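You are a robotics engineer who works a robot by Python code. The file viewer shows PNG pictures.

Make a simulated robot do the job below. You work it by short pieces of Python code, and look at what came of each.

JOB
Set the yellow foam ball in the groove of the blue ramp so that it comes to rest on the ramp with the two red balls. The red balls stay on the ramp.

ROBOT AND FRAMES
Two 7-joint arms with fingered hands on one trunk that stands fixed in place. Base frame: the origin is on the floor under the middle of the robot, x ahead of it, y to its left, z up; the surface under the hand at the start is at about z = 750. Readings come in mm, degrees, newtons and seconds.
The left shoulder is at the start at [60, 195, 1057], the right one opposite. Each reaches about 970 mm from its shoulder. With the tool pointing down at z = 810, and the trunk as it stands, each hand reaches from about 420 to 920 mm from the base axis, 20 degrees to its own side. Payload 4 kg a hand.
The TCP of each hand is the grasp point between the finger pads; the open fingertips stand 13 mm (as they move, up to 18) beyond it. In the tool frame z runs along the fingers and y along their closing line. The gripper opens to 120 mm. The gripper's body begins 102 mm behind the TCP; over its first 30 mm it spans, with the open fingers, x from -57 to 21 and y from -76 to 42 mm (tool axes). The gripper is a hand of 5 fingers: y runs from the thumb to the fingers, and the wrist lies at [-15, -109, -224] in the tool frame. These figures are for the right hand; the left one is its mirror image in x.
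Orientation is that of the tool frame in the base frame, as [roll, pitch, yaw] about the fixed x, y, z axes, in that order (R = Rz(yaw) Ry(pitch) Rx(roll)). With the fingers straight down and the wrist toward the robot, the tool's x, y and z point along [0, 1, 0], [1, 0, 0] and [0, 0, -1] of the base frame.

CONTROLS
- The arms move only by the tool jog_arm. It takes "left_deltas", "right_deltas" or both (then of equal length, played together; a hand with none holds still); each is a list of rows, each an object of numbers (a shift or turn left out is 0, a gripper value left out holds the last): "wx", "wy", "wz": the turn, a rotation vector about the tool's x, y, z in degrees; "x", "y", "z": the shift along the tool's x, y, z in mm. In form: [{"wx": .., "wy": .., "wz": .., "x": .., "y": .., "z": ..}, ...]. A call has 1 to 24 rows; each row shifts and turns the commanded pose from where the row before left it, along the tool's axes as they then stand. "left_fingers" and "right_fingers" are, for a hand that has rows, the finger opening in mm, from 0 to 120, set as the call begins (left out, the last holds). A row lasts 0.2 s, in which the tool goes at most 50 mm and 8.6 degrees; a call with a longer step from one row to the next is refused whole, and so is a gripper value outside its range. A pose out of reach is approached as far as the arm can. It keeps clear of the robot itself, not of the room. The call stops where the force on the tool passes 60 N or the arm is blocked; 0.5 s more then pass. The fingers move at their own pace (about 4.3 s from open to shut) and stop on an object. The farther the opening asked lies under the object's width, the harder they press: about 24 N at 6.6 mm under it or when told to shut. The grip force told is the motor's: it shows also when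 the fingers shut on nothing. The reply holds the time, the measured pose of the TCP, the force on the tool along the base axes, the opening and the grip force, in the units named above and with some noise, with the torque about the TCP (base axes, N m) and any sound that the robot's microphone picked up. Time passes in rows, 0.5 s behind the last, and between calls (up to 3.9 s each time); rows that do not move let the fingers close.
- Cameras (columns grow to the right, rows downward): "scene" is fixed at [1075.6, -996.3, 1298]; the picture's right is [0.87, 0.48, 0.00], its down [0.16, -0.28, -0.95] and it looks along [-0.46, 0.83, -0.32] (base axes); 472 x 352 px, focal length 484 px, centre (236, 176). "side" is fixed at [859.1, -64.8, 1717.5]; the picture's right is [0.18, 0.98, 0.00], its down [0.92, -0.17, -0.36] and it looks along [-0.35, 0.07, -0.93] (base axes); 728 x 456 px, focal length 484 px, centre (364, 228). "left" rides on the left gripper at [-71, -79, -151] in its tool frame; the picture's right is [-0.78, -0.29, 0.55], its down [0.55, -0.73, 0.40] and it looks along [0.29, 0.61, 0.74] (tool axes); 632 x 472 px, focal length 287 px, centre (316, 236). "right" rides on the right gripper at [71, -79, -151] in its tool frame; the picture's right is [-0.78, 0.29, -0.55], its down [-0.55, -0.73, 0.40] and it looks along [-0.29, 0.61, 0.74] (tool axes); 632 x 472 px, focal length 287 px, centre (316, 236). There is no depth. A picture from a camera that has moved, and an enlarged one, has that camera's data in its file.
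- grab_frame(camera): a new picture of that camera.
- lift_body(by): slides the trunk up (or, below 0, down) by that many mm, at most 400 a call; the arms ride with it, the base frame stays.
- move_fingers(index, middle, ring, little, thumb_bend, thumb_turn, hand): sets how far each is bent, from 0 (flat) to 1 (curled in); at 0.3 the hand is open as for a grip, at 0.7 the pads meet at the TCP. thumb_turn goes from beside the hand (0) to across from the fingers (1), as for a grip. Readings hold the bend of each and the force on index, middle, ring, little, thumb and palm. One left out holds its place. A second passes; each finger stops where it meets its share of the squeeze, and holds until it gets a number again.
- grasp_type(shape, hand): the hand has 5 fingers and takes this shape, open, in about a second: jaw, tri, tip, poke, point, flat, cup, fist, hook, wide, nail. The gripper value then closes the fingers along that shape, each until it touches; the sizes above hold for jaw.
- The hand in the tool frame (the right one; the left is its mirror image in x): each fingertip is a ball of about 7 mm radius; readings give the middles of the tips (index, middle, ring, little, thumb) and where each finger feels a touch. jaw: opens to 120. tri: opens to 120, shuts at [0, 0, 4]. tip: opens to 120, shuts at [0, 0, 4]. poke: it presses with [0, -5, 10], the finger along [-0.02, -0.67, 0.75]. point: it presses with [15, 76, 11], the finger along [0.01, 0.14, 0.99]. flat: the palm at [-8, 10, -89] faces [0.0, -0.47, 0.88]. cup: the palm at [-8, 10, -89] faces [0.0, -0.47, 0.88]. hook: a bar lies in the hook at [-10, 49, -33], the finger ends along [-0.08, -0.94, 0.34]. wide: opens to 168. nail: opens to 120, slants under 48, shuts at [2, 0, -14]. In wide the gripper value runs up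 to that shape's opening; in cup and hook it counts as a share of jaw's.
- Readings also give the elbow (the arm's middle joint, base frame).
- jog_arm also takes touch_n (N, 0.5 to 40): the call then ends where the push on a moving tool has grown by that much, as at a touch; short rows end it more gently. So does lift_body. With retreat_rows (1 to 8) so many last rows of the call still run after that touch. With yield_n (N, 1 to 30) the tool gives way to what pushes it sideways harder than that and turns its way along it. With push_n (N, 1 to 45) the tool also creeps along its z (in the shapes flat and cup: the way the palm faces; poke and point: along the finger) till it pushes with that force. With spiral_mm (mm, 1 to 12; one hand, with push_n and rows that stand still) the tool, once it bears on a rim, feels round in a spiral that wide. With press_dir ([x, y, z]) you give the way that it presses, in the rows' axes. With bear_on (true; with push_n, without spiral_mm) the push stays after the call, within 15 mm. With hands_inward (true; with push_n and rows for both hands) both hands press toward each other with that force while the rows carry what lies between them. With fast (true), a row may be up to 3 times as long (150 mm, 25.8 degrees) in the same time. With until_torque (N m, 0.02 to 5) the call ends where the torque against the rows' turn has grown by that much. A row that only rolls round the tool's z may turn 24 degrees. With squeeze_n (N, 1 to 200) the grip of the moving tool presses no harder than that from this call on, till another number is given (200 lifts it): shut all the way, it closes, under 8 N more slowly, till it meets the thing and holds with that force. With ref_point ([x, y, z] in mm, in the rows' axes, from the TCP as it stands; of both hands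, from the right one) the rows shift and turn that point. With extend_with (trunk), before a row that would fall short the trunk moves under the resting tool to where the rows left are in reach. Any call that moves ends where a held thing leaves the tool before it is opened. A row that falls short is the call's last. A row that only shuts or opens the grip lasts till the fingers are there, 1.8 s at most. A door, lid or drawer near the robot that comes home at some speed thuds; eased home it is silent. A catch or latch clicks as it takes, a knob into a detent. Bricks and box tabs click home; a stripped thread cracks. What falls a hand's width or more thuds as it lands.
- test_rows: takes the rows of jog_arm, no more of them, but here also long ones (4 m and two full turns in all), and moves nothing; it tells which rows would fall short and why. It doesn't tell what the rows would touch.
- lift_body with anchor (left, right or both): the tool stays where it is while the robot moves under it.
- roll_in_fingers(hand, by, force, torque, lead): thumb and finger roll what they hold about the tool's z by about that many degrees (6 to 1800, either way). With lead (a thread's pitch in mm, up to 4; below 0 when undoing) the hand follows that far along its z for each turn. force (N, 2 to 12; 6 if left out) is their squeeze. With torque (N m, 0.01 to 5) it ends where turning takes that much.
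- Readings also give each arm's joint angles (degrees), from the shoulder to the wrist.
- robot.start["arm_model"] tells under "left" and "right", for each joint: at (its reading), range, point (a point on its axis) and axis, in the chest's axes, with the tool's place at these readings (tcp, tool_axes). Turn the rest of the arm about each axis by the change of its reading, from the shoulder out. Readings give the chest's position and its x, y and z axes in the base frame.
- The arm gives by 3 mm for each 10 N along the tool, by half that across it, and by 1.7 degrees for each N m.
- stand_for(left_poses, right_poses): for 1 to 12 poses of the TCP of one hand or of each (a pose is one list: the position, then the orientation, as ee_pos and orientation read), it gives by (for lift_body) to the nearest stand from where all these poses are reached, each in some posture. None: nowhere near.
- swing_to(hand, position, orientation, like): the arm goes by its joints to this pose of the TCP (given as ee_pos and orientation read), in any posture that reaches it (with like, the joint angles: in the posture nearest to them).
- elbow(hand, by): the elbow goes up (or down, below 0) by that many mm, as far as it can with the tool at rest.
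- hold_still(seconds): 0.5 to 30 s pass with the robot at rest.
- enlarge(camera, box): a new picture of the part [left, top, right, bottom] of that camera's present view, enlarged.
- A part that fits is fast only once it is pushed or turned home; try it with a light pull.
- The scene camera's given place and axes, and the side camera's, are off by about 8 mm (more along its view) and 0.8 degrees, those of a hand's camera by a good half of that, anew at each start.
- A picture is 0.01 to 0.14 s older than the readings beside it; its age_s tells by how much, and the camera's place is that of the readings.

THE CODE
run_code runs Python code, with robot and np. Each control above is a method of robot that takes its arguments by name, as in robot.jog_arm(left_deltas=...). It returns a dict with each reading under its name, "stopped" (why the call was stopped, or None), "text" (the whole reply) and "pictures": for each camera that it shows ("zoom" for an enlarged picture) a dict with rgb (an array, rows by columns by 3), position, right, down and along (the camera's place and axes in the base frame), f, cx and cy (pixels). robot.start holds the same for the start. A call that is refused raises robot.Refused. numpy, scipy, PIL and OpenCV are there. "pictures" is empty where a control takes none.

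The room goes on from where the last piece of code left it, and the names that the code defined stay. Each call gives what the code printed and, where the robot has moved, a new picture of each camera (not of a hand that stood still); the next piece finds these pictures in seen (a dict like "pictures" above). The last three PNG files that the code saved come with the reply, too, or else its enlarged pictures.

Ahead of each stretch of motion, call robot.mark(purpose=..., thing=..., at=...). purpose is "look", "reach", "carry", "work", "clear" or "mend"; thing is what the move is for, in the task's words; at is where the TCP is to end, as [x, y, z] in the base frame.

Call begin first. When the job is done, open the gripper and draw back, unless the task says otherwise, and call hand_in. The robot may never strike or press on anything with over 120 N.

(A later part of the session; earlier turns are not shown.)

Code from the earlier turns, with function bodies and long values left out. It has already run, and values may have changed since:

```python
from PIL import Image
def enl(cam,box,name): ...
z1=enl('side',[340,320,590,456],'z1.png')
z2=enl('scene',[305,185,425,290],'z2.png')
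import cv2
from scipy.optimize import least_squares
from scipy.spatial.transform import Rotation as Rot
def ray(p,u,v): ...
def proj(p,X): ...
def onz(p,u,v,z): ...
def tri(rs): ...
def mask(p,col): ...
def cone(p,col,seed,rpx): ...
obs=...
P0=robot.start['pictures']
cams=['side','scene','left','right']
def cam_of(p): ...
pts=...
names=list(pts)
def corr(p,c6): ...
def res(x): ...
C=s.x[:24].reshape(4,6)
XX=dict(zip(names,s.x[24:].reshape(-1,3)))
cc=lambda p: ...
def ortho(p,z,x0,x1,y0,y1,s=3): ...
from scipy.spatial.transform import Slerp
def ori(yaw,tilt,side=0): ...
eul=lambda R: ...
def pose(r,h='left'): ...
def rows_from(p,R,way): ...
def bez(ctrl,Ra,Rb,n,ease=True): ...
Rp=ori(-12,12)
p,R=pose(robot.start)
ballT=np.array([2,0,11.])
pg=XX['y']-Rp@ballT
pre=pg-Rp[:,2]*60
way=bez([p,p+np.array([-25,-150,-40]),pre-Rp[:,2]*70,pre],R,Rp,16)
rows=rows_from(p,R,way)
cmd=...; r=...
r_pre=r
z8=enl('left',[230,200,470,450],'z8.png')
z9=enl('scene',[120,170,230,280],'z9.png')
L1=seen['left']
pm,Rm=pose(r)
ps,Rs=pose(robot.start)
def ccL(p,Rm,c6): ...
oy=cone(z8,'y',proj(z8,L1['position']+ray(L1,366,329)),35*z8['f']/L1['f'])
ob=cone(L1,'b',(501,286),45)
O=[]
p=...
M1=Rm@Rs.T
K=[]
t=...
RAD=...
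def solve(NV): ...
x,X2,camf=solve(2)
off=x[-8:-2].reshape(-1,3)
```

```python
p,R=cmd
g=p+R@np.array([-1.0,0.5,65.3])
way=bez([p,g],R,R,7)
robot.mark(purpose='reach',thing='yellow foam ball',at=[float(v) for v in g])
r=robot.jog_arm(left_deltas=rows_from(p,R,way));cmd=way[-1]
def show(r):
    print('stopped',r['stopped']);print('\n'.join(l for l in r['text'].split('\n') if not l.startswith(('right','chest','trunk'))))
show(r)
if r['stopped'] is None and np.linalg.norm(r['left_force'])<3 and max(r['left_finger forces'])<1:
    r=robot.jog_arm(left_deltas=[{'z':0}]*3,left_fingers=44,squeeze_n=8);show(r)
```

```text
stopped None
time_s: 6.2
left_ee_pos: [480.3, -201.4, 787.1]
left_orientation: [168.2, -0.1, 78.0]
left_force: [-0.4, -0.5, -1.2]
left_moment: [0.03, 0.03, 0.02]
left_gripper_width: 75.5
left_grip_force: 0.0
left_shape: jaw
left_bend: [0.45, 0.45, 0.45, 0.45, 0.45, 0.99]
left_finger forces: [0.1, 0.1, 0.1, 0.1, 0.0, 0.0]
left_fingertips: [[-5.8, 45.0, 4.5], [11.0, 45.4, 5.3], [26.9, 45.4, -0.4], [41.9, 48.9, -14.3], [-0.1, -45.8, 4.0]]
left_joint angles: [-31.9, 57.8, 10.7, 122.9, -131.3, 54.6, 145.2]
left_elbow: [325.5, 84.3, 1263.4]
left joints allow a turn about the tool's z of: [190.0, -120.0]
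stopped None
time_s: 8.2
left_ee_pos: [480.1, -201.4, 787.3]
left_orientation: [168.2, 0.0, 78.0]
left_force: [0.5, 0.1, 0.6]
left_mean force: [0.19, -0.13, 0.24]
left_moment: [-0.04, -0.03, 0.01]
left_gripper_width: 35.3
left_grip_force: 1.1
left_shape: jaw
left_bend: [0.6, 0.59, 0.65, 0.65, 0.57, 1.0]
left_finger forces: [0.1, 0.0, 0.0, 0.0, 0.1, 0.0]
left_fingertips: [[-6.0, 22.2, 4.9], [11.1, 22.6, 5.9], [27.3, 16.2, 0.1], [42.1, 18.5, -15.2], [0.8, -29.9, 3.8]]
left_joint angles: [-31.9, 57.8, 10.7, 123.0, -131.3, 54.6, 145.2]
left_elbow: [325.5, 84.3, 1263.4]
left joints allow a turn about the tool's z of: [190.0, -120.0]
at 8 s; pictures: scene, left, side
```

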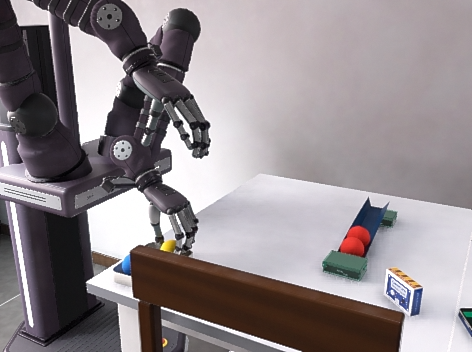

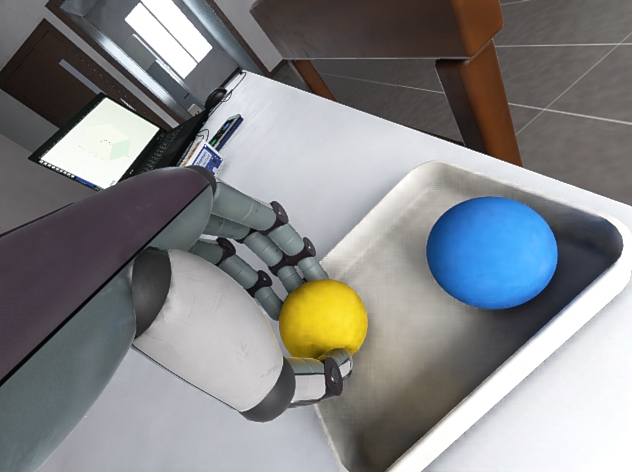

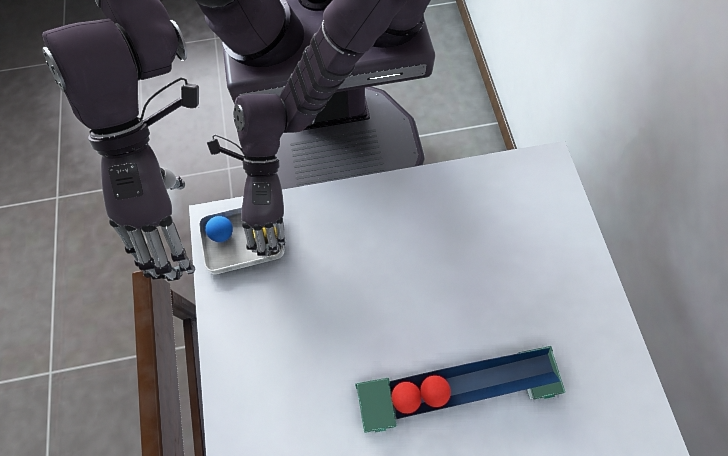

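```python
za=enl('left',[235,235,405,405],'za.png')
zb=enl('scene',[125,195,215,275],'zb.png')
zc=enl('side',[205,190,305,280],'zc.png')
pm2,Rm2=pose(r)
def ball_tool(z,pm,Rm,seed,rp):
    o=cone(z,'y',seed,rp)
    q=ccL(z,Rm,x[12:18])
    X=q['position']+ray(q,*o[3])*26.6/np.sin(o[2])
    print(o[2:],X,Rm.T@(X-pm));return X
Lc=seen['left']
ball_tool(za,pm2,Rm2,proj(za,Lc['position']+ray(Lc,323,323)),45*za['f']/Lc['f'])
print(r.keys())
```

```text
za.png {'position': array([ 359.6, -248.4,  917.4]), 'right': array([-0.33, -0.73, -0.6 ]), 'down': array([-0.51,  0.67, -0.54]), 'along': array([ 0.79,  0.13, -0.6 ]), 'f': 796.3, 'cx': 304.9, 'cy': 2.8, 'age_s': 0.084, 'rgb': (472, 632, 3)}
zb.png {'position': array([1075.6, -996.3, 1298. ]), 'right': array([0.87, 0.48, 0.  ]), 'down': array([ 0.16, -0.28, -0.95]), 'along': array([-0.46,  0.83, -0.32]), 'f': 2127.6, 'cx': 526.4, 'cy': -83.6, 'age_s': 0.069, 'rgb': (352, 472, 3)}
zc.png {'position': array([ 859.1,  -64.8, 1717.5]), 'right': array([0.18, 0.98, 0.  ]), 'down': array([ 0.92, -0.17, -0.36]), 'along': array([-0.35,  0.07, -0.93]), 'f': 2450.9, 'cx': 916.3, 'cy': 192.5, 'age_s': 0.087, 'rgb': (456, 728, 3)}
(np.float64(0.14651270132512065), array([325.05, 240.75]), np.float64(0.41578947368421054)) [ 474.99 -199.22  782.26] [ 1.07 -6.37  3.82]
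dict_keys(['stopped', 'text', 'time_s', 'left_ee_pos', 'left_orientation', 'left_force', 'left_mean force', 'left_moment', 'left_gripper_width', 'left_grip_force', 'left_shape', 'left_bend', 'left_finger forces', 'left_fingertips', 'left_joint angles', 'left_elbow', 'right_ee_pos', 'right_orientation', 'right_force', 'right_mean force', 'right_moment', 'right_gripper_width', 'right_grip_force', 'right_shape', 'right_bend', 'right_finger forces', 'right_fingertips', 'right_joint angles', 'right_elbow', "left joints allow a turn about the tool's z of", 'trunk travel left (down, up)', 'chest position', 'chest axes', 'pictures'])
at 8 s; pictures: za.png, zb.png, zc.png
```

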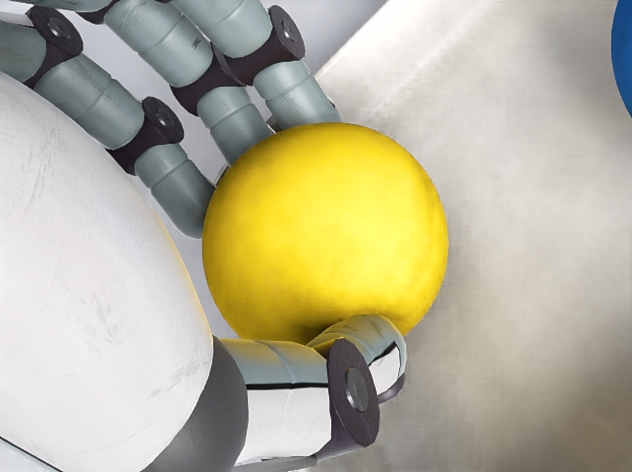

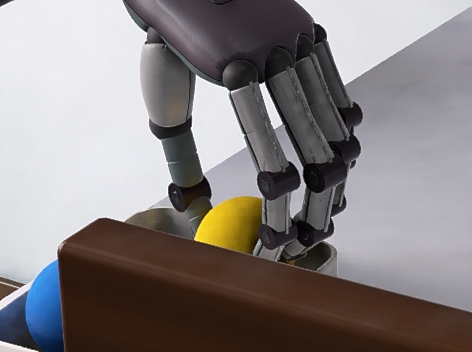

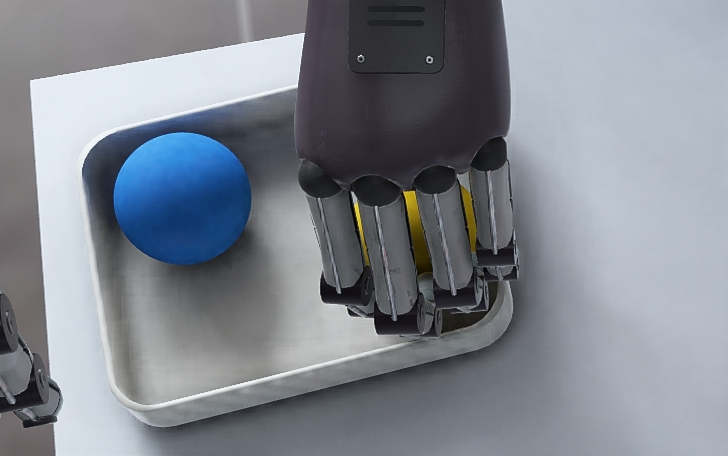

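```python
p,R=cmd
robot.mark(purpose='carry',thing='yellow foam ball',at=[840.,127.,803.])
way=bez([p,p+np.array([0,0,35]),p+np.array([6,5,55])],R,R,6)
r=robot.jog_arm(left_deltas=rows_from(p,R,way));cmd=way[-1];show(r)
za=enl('left',[235,235,405,405],'za.png')
zb=enl('scene',[125,170,215,260],'zb.png')
pm2,Rm2=pose(r)
ball_tool(za,pm2,Rm2,(325,241),122)
```

```text
stopped None
time_s: 9.9
left_ee_pos: [486.7, -195.8, 843.3]
left_orientation: [168.3, -0.2, 78.1]
left_force: [0.2, 0.2, -0.7]
left_moment: [0.0, 0.02, 0.01]
left_gripper_width: 34.5
left_grip_force: 0.6
left_shape: jaw
left_bend: [0.6, 0.6, 0.65, 0.65, 0.57, 1.0]
left_finger forces: [0.0, 0.1, 0.0, 0.0, 0.1, 0.0]
left_fingertips: [[-6.0, 22.2, 4.9], [11.1, 22.6, 5.9], [27.3, 16.2, 0.1], [42.1, 18.5, -15.2], [0.0, -31.4, 3.7]]
left_joint angles: [-32.1, 50.0, 12.8, 124.8, -124.7, 51.7, 138.8]
left_elbow: [304.1, 108.4, 1297.8]
left joints allow a turn about the tool's z of: [180.0, -100.0]
za.png {'position': array([ 367. , -242. ,  973.1]), 'right': array([-0.33, -0.73, -0.6 ]), 'down': array([-0.51,  0.67, -0.54]), 'along': array([ 0.79,  0.13, -0.6 ]), 'f': 796.3, 'cx': 304.9, 'cy': 2.8, 'age_s': 0.098, 'rgb': (472, 632, 3)}
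zb.png {'position': array([1075.6, -996.3, 1298. ]), 'right': array([0.87, 0.48, 0.  ]), 'down': array([ 0.16, -0.28, -0.95]), 'along': array([-0.46,  0.83, -0.32]), 'f': 1891.2, 'cx': 494.1, 'cy': 23.5, 'age_s': 0.083, 'rgb': (352, 472, 3)}
(np.float64(0.13875381056794223), array([331.06, 238.14]), np.float64(0.38923654568210264)) [ 488.54 -191.58  829.79] [ 4.46 -1.83 13.43]
at 10 s; pictures: scene, left, side, za.png, zb.png
```

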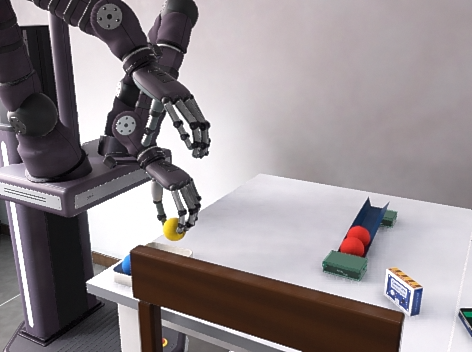

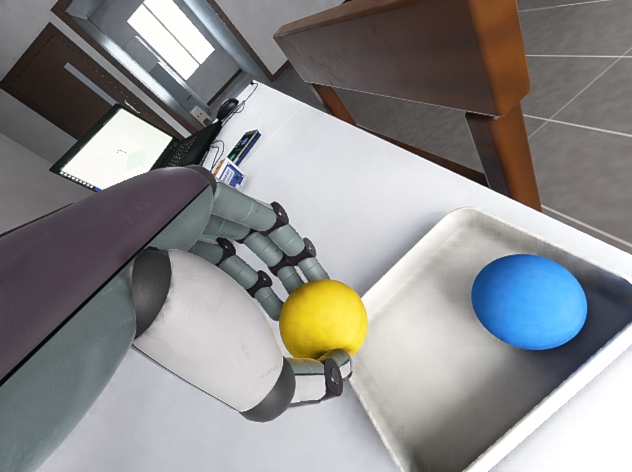

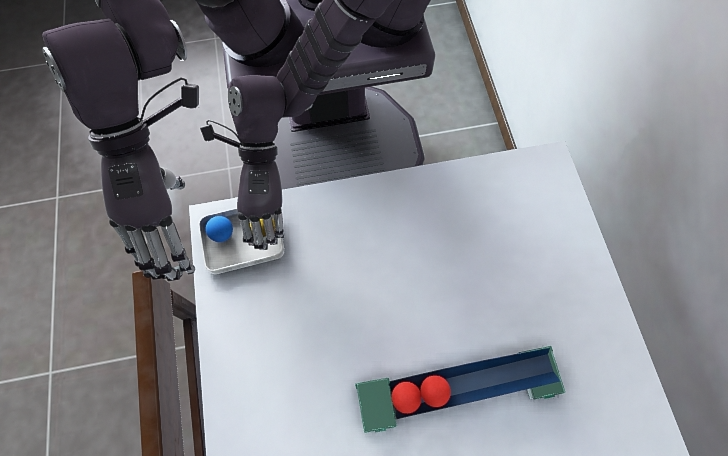

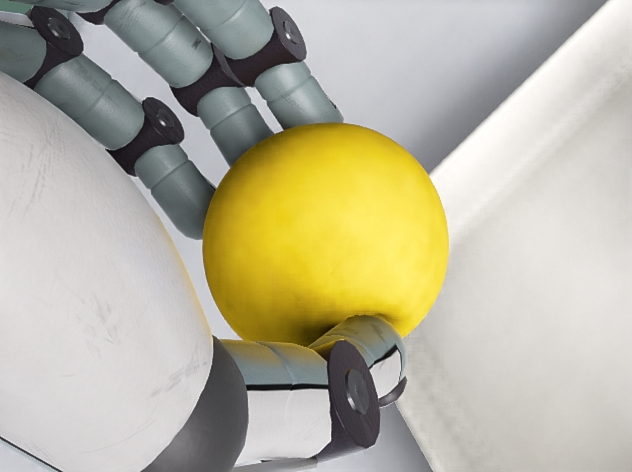

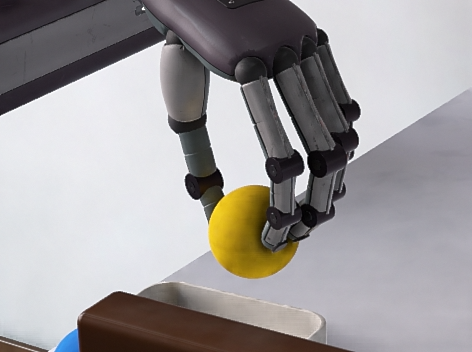

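```python
qa=ccL(za,Rm2,x[12:18]);qb=corr(zb,x[6:12])
Xb,e=tri([(qa['position'],ray(qa,325,242)),(qb['position'],ray(qb,254.5,231.5))])
bT=Rm2.T@(Xb-pm2);print(bT,e)
Rq=ori(1,0)
goal=np.array([835,125,793.5])
pq=goal-Rq@bT
above=pq+np.array([0,0,45])
p,R=cmd
way=bez([p,p+np.array([60,70,45]),above+np.array([-40,-30,65]),above],R,Rq,20)
rows=rows_from(p,R,way)
print(pq,max(np.linalg.norm([r['x'],r['y'],r['z']]) for r in rows));print(np.array([w[0] for w in way]))
t=robot.test_rows(left_deltas=rows)['text'];print(t)
if 'every row is in reach' in t:
    robot.mark(purpose='carry',thing='yellow foam ball',at=[float(v) for v in pq+[0,0,5]])
    r=robot.jog_arm(left_deltas=rows);show(r);cmd=way[-1]
    zd=enl('left',[170,150,530,450],'zd.png')
    ze=enl('scene',[305,165,425,285],'ze.png')
    zf=enl('side',[350,320,590,456],'zf.png')
```

```text
[ 2.63 -5.16  6.07] [0.0, 0.0]
[840.2  122.46 799.57] 36.467671960056414
[[ 490.84 -193.32  843.65]
 [ 497.08 -186.39  847.57]
 [ 507.43 -175.42  852.85]
 [ 521.66 -160.97  858.66]
 [ 539.38 -143.59  864.45]
 [ 560.08 -123.8   869.89]
 [ 583.22 -102.12  874.73]
 [ 608.25  -79.07  878.81]
 [ 634.6   -55.13  881.97]
 [ 661.69  -30.81  884.1 ]
 [ 688.94   -6.59  885.07]
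 [ 715.76   17.02  884.78]
 [ 741.56   39.51  883.13]
 [ 765.72   60.38  880.03]
 [ 787.59   79.09  875.41]
 [ 806.49   95.05  869.29]
 [ 821.66  107.66  861.88]
 [ 832.4   116.38  853.92]
 [ 838.38  121.08  847.27]
 [ 840.2   122.46  844.57]]
every row is in reach
left fingertips at the last pose, as now bent (base frame): [[861.0, 116.0, 840.0], [862.0, 133.0, 840.0], [855.0, 149.0, 845.0], [856.0, 164.0, 860.0], [808.0, 121.0, 841.0]]
stopped None
time_s: 14.9
left_ee_pos: [839.3, 120.8, 844.6]
left_orientation: [179.8, -0.1, 90.9]
left_force: [0.3, -0.6, 0.1]
left_moment: [0.02, 0.0, 0.02]
left_gripper_width: 34.5
left_grip_force: 1.0
left_shape: jaw
left_bend: [0.6, 0.6, 0.65, 0.65, 0.57, 1.0]
left_finger forces: [0.1, 0.0, 0.1, 0.0, 0.1, 0.0]
left_fingertips: [[-6.0, 22.2, 4.9], [11.1, 22.6, 5.9], [27.3, 16.2, 0.1], [42.1, 18.5, -15.2], [0.0, -31.4, 3.7]]
left_joint angles: [-2.1, 62.3, 11.0, 65.4, -68.0, 30.8, 52.3]
left_elbow: [389.7, 219.7, 1185.3]
left joints allow a turn about the tool's z of: [50.0, -50.0]
zd.png {'position': array([761.4,  49.5, 995.6]), 'right': array([-0.28, -0.79, -0.55]), 'down': array([-0.74,  0.54, -0.4 ]), 'along': array([ 0.61,  0.3 , -0.73]), 'f': 451.2, 'cx': 262.5, 'cy': 135.3, 'age_s': 0.09, 'rgb': (472, 632, 3)}
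ze.png {'position': array([1075.6, -996.3, 1298. ]), 'right': array([0.87, 0.48, 0.  ]), 'down': array([ 0.16, -0.28, -0.95]), 'along': array([-0.46,  0.83, -0.32]), 'f': 1418.4, 'cx': -142.4, 'cy': 32.3, 'age_s': 0.075, 'rgb': (352, 472, 3)}
zf.png {'position': array([ 859.1,  -64.8, 1717.5]), 'right': array([0.18, 0.98, 0.  ]), 'down': array([ 0.92, -0.17, -0.36]), 'along': array([-0.35,  0.07, -0.93]), 'f': 1467.3, 'cx': 42.5, 'cy': -235.6, 'age_s': 0.093, 'rgb': (456, 728, 3)}
at 15 s; pictures: scene, left, side, zd.png, ze.png, zf.png
```

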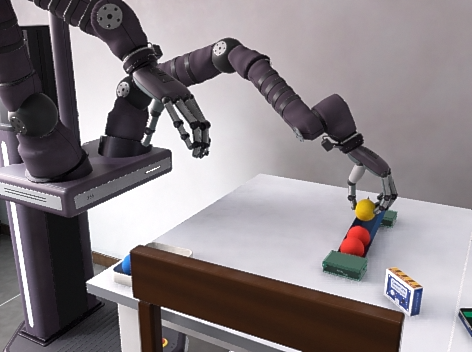

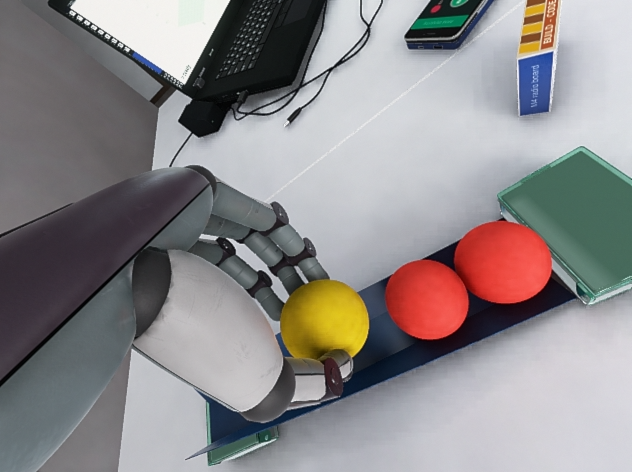

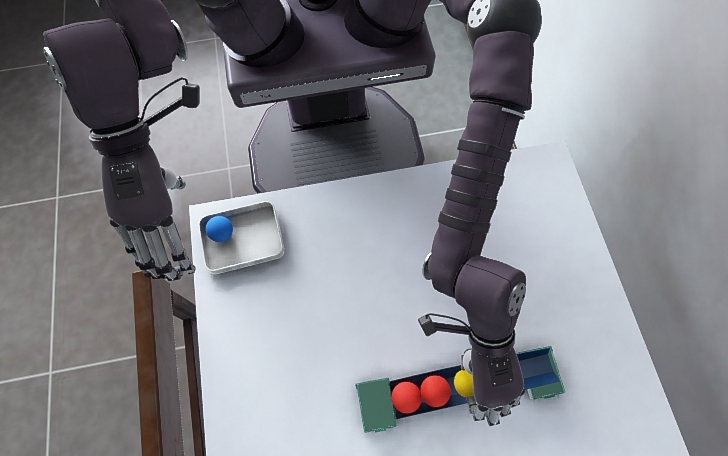

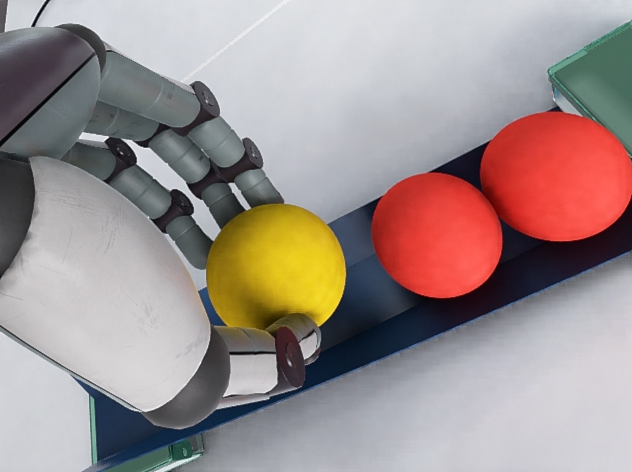

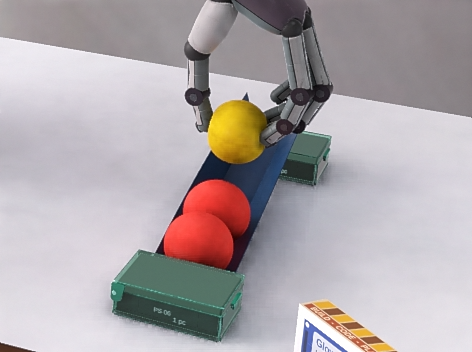

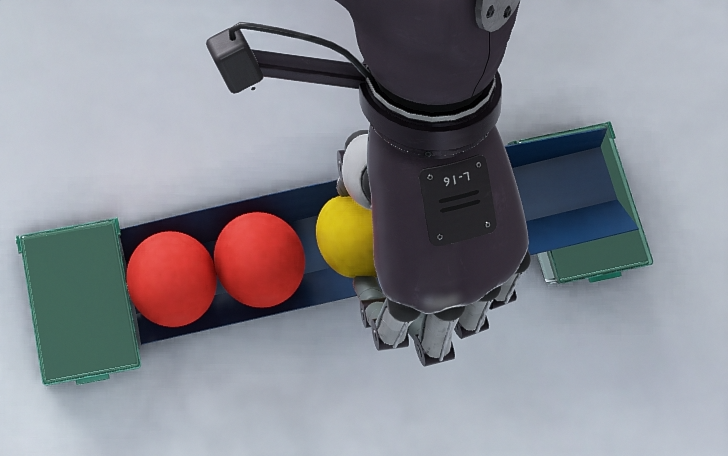

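```python
pm3,Rm3=pose(r);M2=Rm3@Rs.T;L2=seen['left']
o2=cone(zd,'r',(436,235),64);o1=cone(L2,'r',(503,262),45)
O+=[('r2',zd,'left',M2,*o2[3],0.8,2),('r1',L2,'left',M2,*o1[3],0.6,2),('C',L2,'left',M2,497,195,1,2),('D',L2,'left',M2,582,146,1,2),('wn',L2,'left',M2,186,459,1.5,2),('usb',L2,'left',M2,284.5,126,1,2)]
RAD+=[('r2',zd,'left',M2,o2[2],2),('r1',L2,'left',M2,o1[2],2)]
x,X3,camf=solve(3)
for n in names:print(n,X3[n])
off=x[-11:-2].reshape(-1,3)
qd=camf(x,zd,'left',M2,2);qe=camf(x,ze,'scene',np.eye(3),0);qf=camf(x,zf,'side',np.eye(3),0)
oe=cone(ze,'y',(238,132),31);of=cone(zf,'y',(362,233),45);print(oe[2:],of[2:])
Xb,e=tri([(qd['position'],ray(qd,276,272)),(qe['position'],ray(qe,238.5,132)),(qf['position'],ray(qf,362,236))]);print('ball',Xb,e,Rm3.T@(Xb-pm3-off[2]))
# wall top edges: intersect planes from two cameras
def plane(q,a,b):
    n=np.cross(ray(q,*a),ray(q,*b));n/=np.linalg.norm(n);return n,n@q['position']
q1=camf(x,z1,'side',np.eye(3),0);q2=camf(x,z2,'scene',np.eye(3),0)
for nm,pl in (('near',[plane(q1,(145,238),(612,141)),plane(qd,(100,471),(632,237)),plane(q2,(248,39),(143,221))]),('far',[plane(q1,(165,349),(642,239)),plane(qd,(330,222),(553,108)),plane(q2,(319,54),(237,243))])):
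    for y in (20,125,150,285):
        A=np.array([[n[0],n[2]] for n,d in pl]);b=np.array([d-n[1]*y for n,d in pl]);s=np.linalg.lstsq(A,b,rcond=None)[0];print(nm,y,s,A@s-b)
print([pm3+off[2]+Rm3@np.array(t) for t in r['left_fingertips']])
```

```text
[[-7.07 -0.59 -8.96  0.03  0.35 -0.41]
 [ 7.89 -6.62  5.36  0.21 -0.02 -0.36]
 [ 5.88 -2.88 -1.68 -0.08  0.2  -0.37]
 [-4.16  1.92  6.07  0.08  0.04  0.08]] 22.802000209267433 [-0.42 -0.42 -0.22  0.62  0.36  0.06  0.16  0.08 -0.35 26.8  26.58]
A [795.19 -69.07 778.72]
B [796.46  -9.76 778.63]
C [880.59 -13.12 778.74]
D [879.22 -70.47 778.77]
wn [804.17 286.33 814.18]
wf [862.68 286.36 811.13]
fn [812.57 288.85 785.23]
ff [844.   290.2  784.69]
t1 [ 364.65 -356.84  750.48]
t2 [368.35 495.01 750.49]
usb [1192.31  124.77  753.97]
y [ 483.04 -199.66  781.97]
b [ 444.53 -289.72  781.89]
r1 [836.38  15.47 781.65]
r2 [836.02  68.6  787.79]
(np.float64(0.02084866433679816), array([238.37, 132.04]), np.float64(0.6612021857923497)) (np.float64(0.026588423672072224), array([358.35, 234.16]), np.float64(0.6756756756756757))
ball [835.46 122.05 839.44] [1.3, 0.6, 1.2] [ 1.23 -3.99  4.81]
near 20 [803.89 773.84] [1.29 0.8  0.54]
near 125 [803.8  789.16] [0.75 0.46 0.31]
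near 150 [803.78 792.81] [0.62 0.38 0.26]
near 285 [803.67 812.5 ] [-0.08 -0.05 -0.03]
far 20 [868.84 769.69] [0.27 0.12 0.17]
far 125 [866.62 787.84] [0.34 0.15 0.21]
far 150 [866.09 792.16] [0.35 0.15 0.22]
far 285 [863.24 815.49] [0.44 0.19 0.28]
[array([861.76, 115.24, 839.42]), array([861.9 , 132.34, 838.45]), array([855.23, 148.43, 844.26]), array([857.24, 163.24, 859.59]), array([808.07, 120.39, 840.44])]
at 15 s; pictures: none, as the robot has not moved
```

```python
p,R=cmd
g=p+np.array([-0.3,2.5,-38.5])
way=bez([p,g],R,R,7)
robot.mark(purpose='carry',thing='yellow foam ball',at=[float(v) for v in g])
r=robot.jog_arm(left_deltas=rows_from(p,R,way),touch_n=3);cmd=way[-1];show(r)
zd=enl('left',[200,200,480,430],'zd.png')
ze=enl('scene',[325,195,405,265],'ze.png')
zf=enl('side',[390,340,530,440],'zf.png')
```

```text
stopped None
time_s: 17.0
left_ee_pos: [837.8, 124.3, 806.0]
left_orientation: [179.9, -0.1, 90.9]
left_force: [-0.1, -0.5, 0.6]
left_moment: [0.01, 0.03, -0.04]
left_gripper_width: 34.5
left_grip_force: 0.9
left_shape: jaw
left_bend: [0.6, 0.6, 0.65, 0.65, 0.57, 1.0]
left_finger forces: [0.0, 0.0, 0.0, 0.0, 0.0, 0.0]
left_fingertips: [[-6.0, 22.2, 4.9], [11.1, 22.6, 5.9], [27.3, 16.2, 0.1], [42.1, 18.5, -15.2], [0.0, -31.4, 3.7]]
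left_joint angles: [-2.2, 65.2, 7.6, 65.6, -69.9, 26.8, 55.7]
left_elbow: [396.2, 217.4, 1167.4]
left joints allow a turn about the tool's z of: [50.0, -50.0]
zd.png {'position': array([761. ,  53. , 956.1]), 'right': array([-0.28, -0.79, -0.55]), 'down': array([-0.74,  0.54, -0.4 ]), 'along': array([ 0.61,  0.29, -0.73]), 'f': 588.6, 'cx': 266.7, 'cy': 73.9, 'age_s': 0.09, 'rgb': (472, 632, 3)}
ze.png {'position': array([1075.6, -996.3, 1298. ]), 'right': array([0.87, 0.48, 0.  ]), 'down': array([ 0.16, -0.28, -0.95]), 'along': array([-0.46,  0.83, -0.32]), 'f': 2431.6, 'cx': -412.7, 'cy': -95.5, 'age_s': 0.075, 'rgb': (352, 472, 3)}
zf.png {'position': array([ 859.1,  -64.8, 1717.5]), 'right': array([0.18, 0.98, 0.  ]), 'down': array([ 0.92, -0.17, -0.36]), 'along': array([-0.35,  0.07, -0.93]), 'f': 2205.8, 'cx': -73.8, 'cy': -510.7, 'age_s': 0.093, 'rgb': (456, 728, 3)}
at 17 s; pictures: scene, left, side, zd.png, ze.png, zf.png
```

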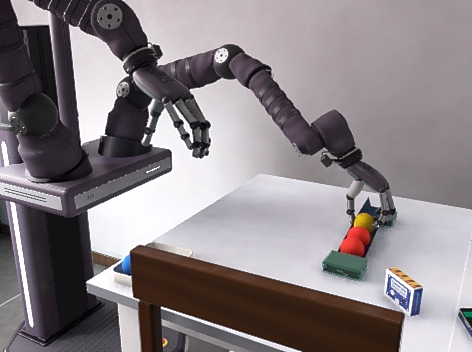

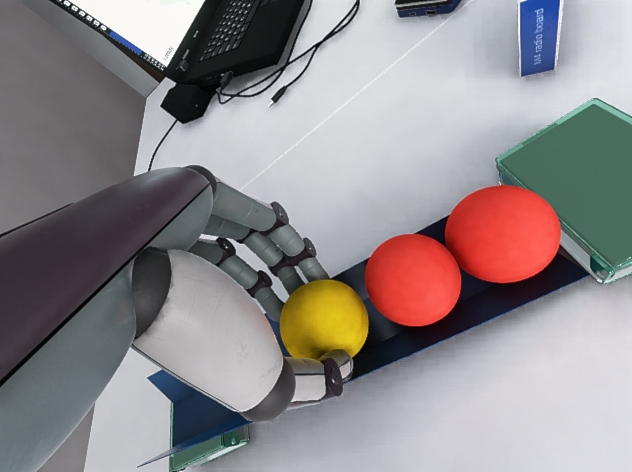

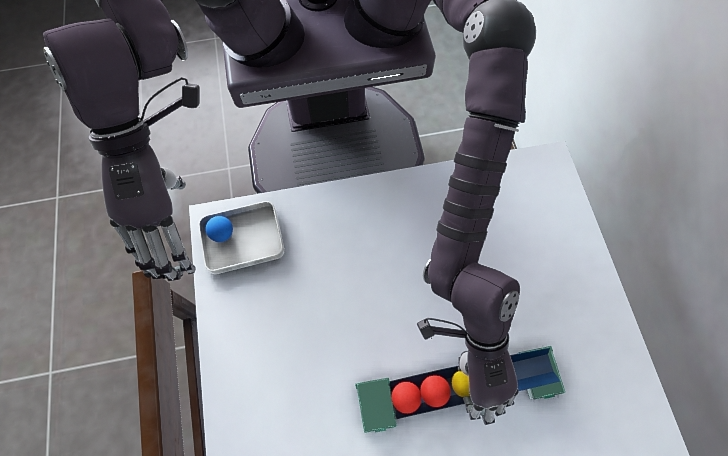

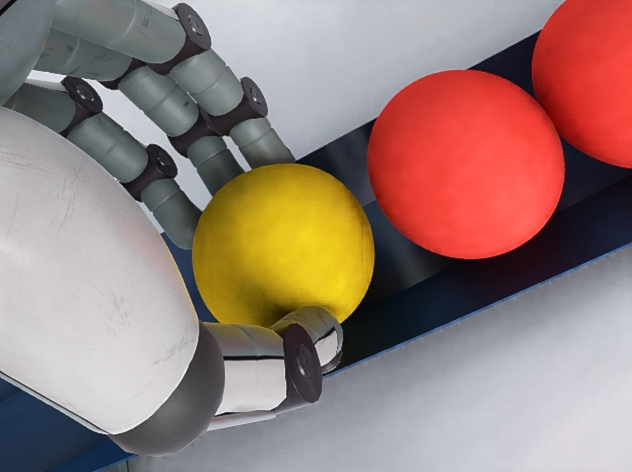

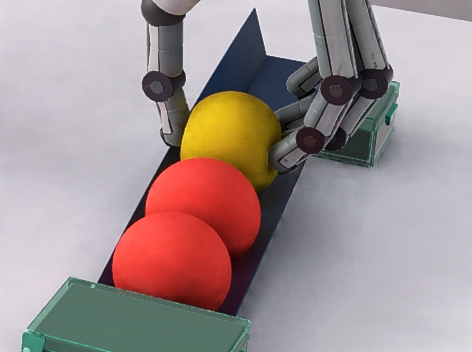

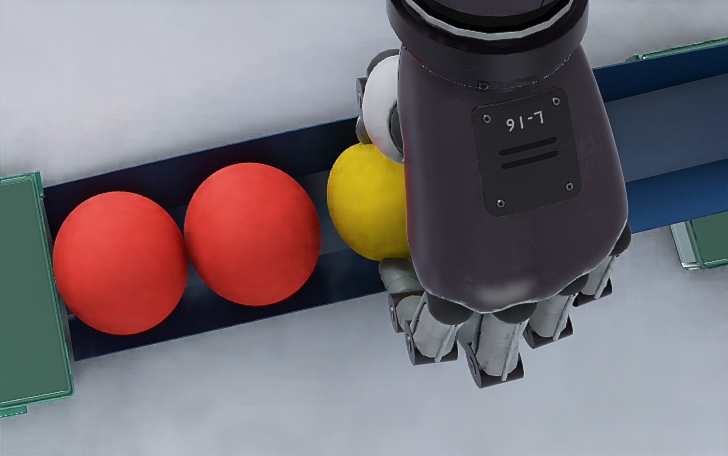

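```python
p,R=cmd
end=p+np.array([-120,15,140])
robot.mark(purpose='clear',thing='yellow foam ball',at=[float(v) for v in end])
r=robot.jog_arm(left_deltas=[{'z':0}],left_fingers=76);show(r)
ze=enl('scene',[325,195,405,265],'ze.png')
```

```text
stopped None
time_s: 18.0
left_ee_pos: [837.8, 124.2, 806.1]
left_orientation: [179.9, -0.1, 90.9]
left_force: [-1.0, -0.1, 1.1]
left_mean force: [0.1, 0.0, -0.09]
left_moment: [0.01, 0.01, 0.03]
left_gripper_width: 76.4
left_grip_force: 0.1
left_shape: jaw
left_bend: [0.45, 0.45, 0.45, 0.45, 0.45, 1.0]
left_finger forces: [0.1, 0.1, 0.0, 0.1, 0.0, 0.1]
left_fingertips: [[-6.5, 44.1, 5.4], [10.3, 45.4, 5.2], [28.4, 46.3, 0.8], [42.2, 49.1, -14.9], [-0.4, -45.7, 5.0]]
left_joint angles: [-2.2, 65.1, 7.5, 65.6, -69.9, 26.8, 55.7]
left_elbow: [396.2, 217.4, 1167.4]
left joints allow a turn about the tool's z of: [50.0, -50.0]
ze.png {'position': array([1075.6, -996.3, 1298. ]), 'right': array([0.87, 0.48, 0.  ]), 'down': array([ 0.16, -0.28, -0.95]), 'along': array([-0.46,  0.83, -0.32]), 'f': 2431.6, 'cx': -412.7, 'cy': -95.5, 'age_s': 0.074, 'rgb': (352, 472, 3)}
at 18 s; pictures: scene, left, side, ze.png
```

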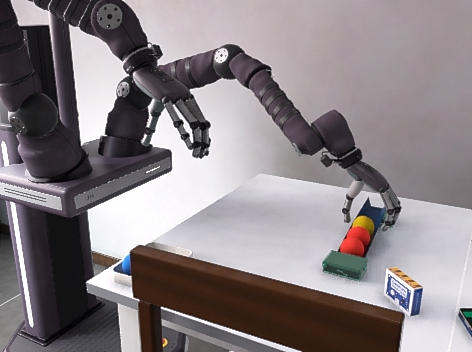

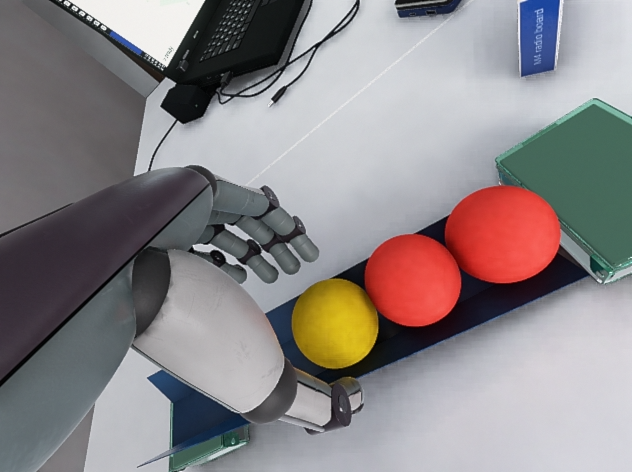

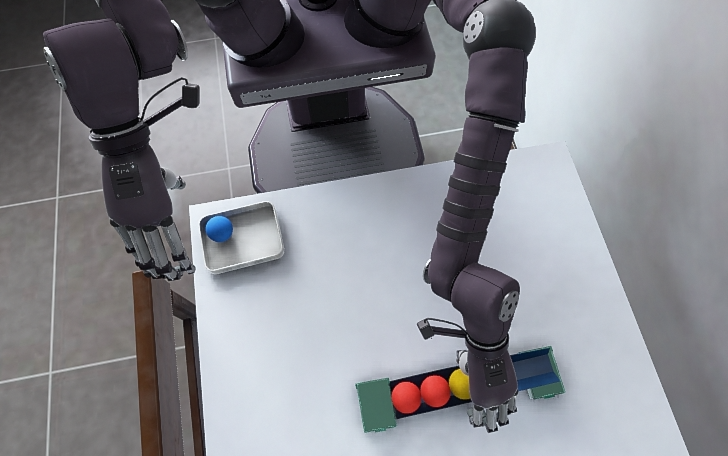

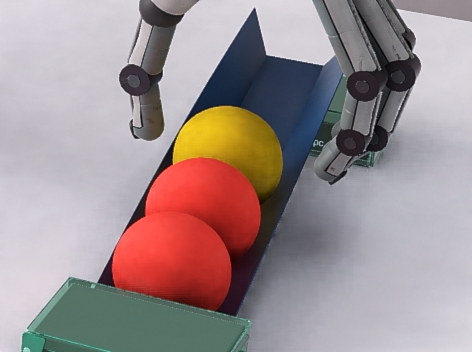

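```python
way=bez([p,p+np.array([0,0,90]),p+np.array([-20,3,125]),end],R,R,10)
rows=rows_from(p,R,way)
t=robot.test_rows(left_deltas=rows)['text'];print(t)
if 'every row is in reach' in t:
    robot.mark(purpose='clear',thing='yellow foam ball',at=[float(v) for v in end])
    r=robot.jog_arm(left_deltas=rows,left_fingers=120);show(r);cmd=way[-1]
f1=enl('side',[340,320,590,456],'f1.png')
f2=enl('scene',[305,185,425,290],'f2.png')
for k,sd in (('r1',(193,286)),('r2',(278,267))):print(k,cone(f1,'r',sd,45)[3],obs[k][0][3])
print('y',cone(f1,'y',(362,249),45)[3])
```

```text
every row is in reach
left fingertips at the last pose, as now bent (base frame): [[764.0, 134.0, 942.0], [764.0, 151.0, 942.0], [764.0, 168.0, 947.0], [767.0, 182.0, 962.0], [673.0, 139.0, 942.0]]
stopped None
time_s: 20.4
left_ee_pos: [718.4, 139.6, 944.2]
left_orientation: [179.8, -0.1, 90.9]
left_force: [-0.4, -0.8, 0.5]
left_moment: [0.01, 0.0, 0.01]
left_gripper_width: 108.7
left_grip_force: 0.0
left_shape: jaw
left_bend: [0.3, 0.3, 0.3, 0.33, 0.37, 0.98]
left_finger forces: [0.0, 0.0, 0.0, 0.0, 0.1, 0.1]
left_fingertips: [[-5.6, 67.3, 4.8], [10.9, 67.1, 4.8], [28.3, 68.1, -1.2], [43.0, 64.2, -16.0], [-1.0, -65.8, 0.8]]
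left_joint angles: [-6.6, 34.3, 4.8, 100.3, -72.3, 26.3, 65.6]
left_elbow: [287.7, 260.1, 1320.1]
left joints allow a turn about the tool's z of: [110.0, -110.0]
f1.png {'position': array([ 859.1,  -64.8, 1717.5]), 'right': array([0.18, 0.98, 0.  ]), 'down': array([ 0.92, -0.17, -0.36]), 'along': array([-0.35,  0.07, -0.93]), 'f': 1408.6, 'cx': 69.9, 'cy': -207.9, 'age_s': 0.091, 'rgb': (456, 728, 3)}
f2.png {'position': array([1075.6, -996.3, 1298. ]), 'right': array([0.87, 0.48, 0.  ]), 'down': array([ 0.16, -0.28, -0.95]), 'along': array([-0.46,  0.83, -0.32]), 'f': 1621.1, 'cx': -196.5, 'cy': -30.2, 'age_s': 0.07, 'rgb': (352, 472, 3)}
r1 [193.74 285.38] [193.76 285.51]
r2 [278.14 267.24] [278.28 266.99]
y [361.43 245.5 ]
at 21 s; pictures: scene, left, side, f1.png, f2.png
```

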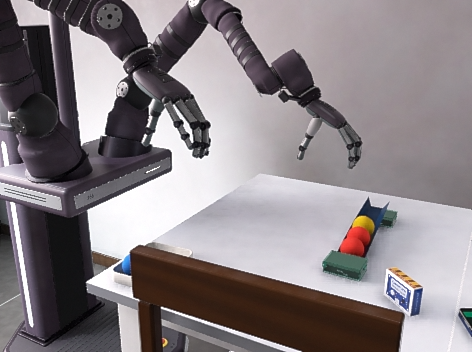

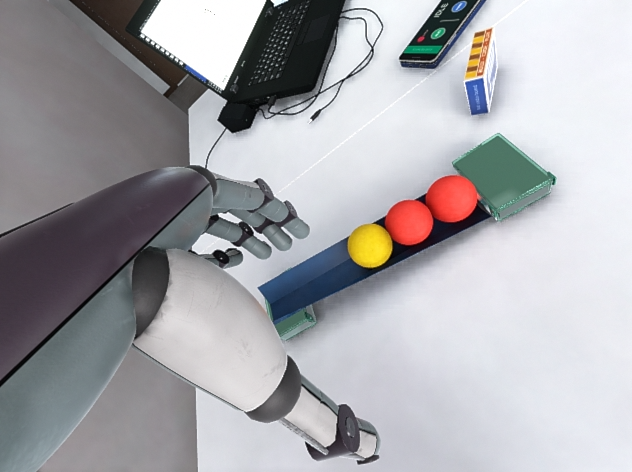

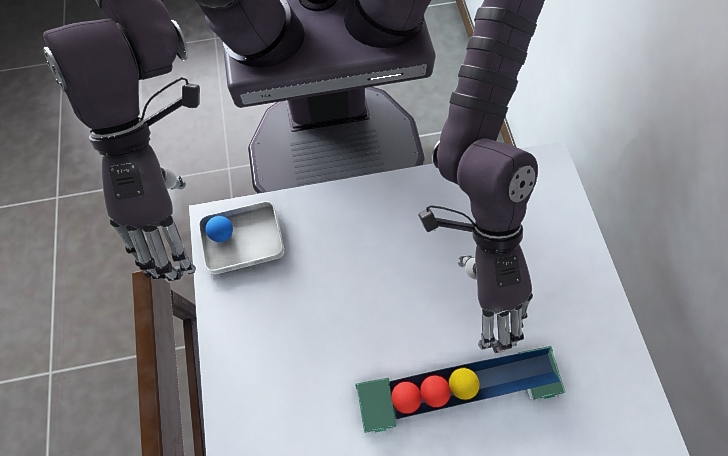

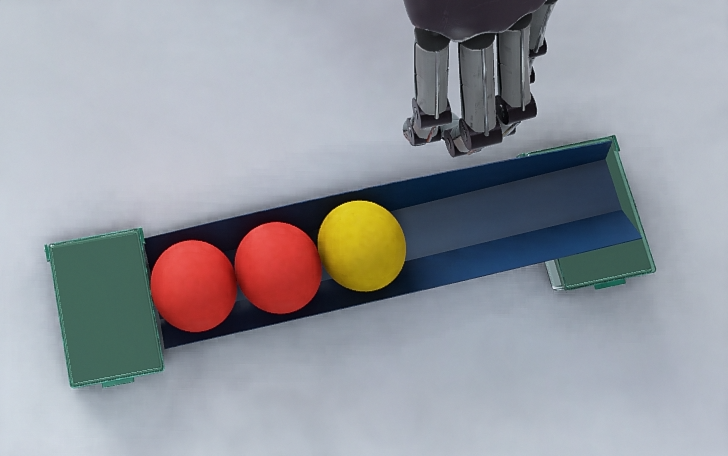

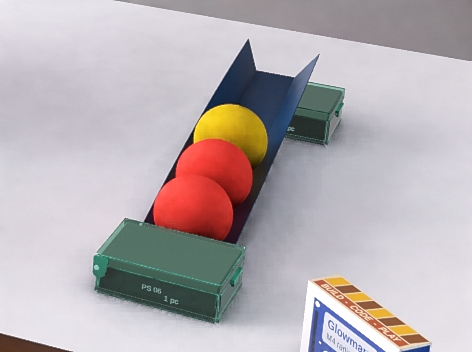

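Request:
hand_in()

```text
Handed in.
```

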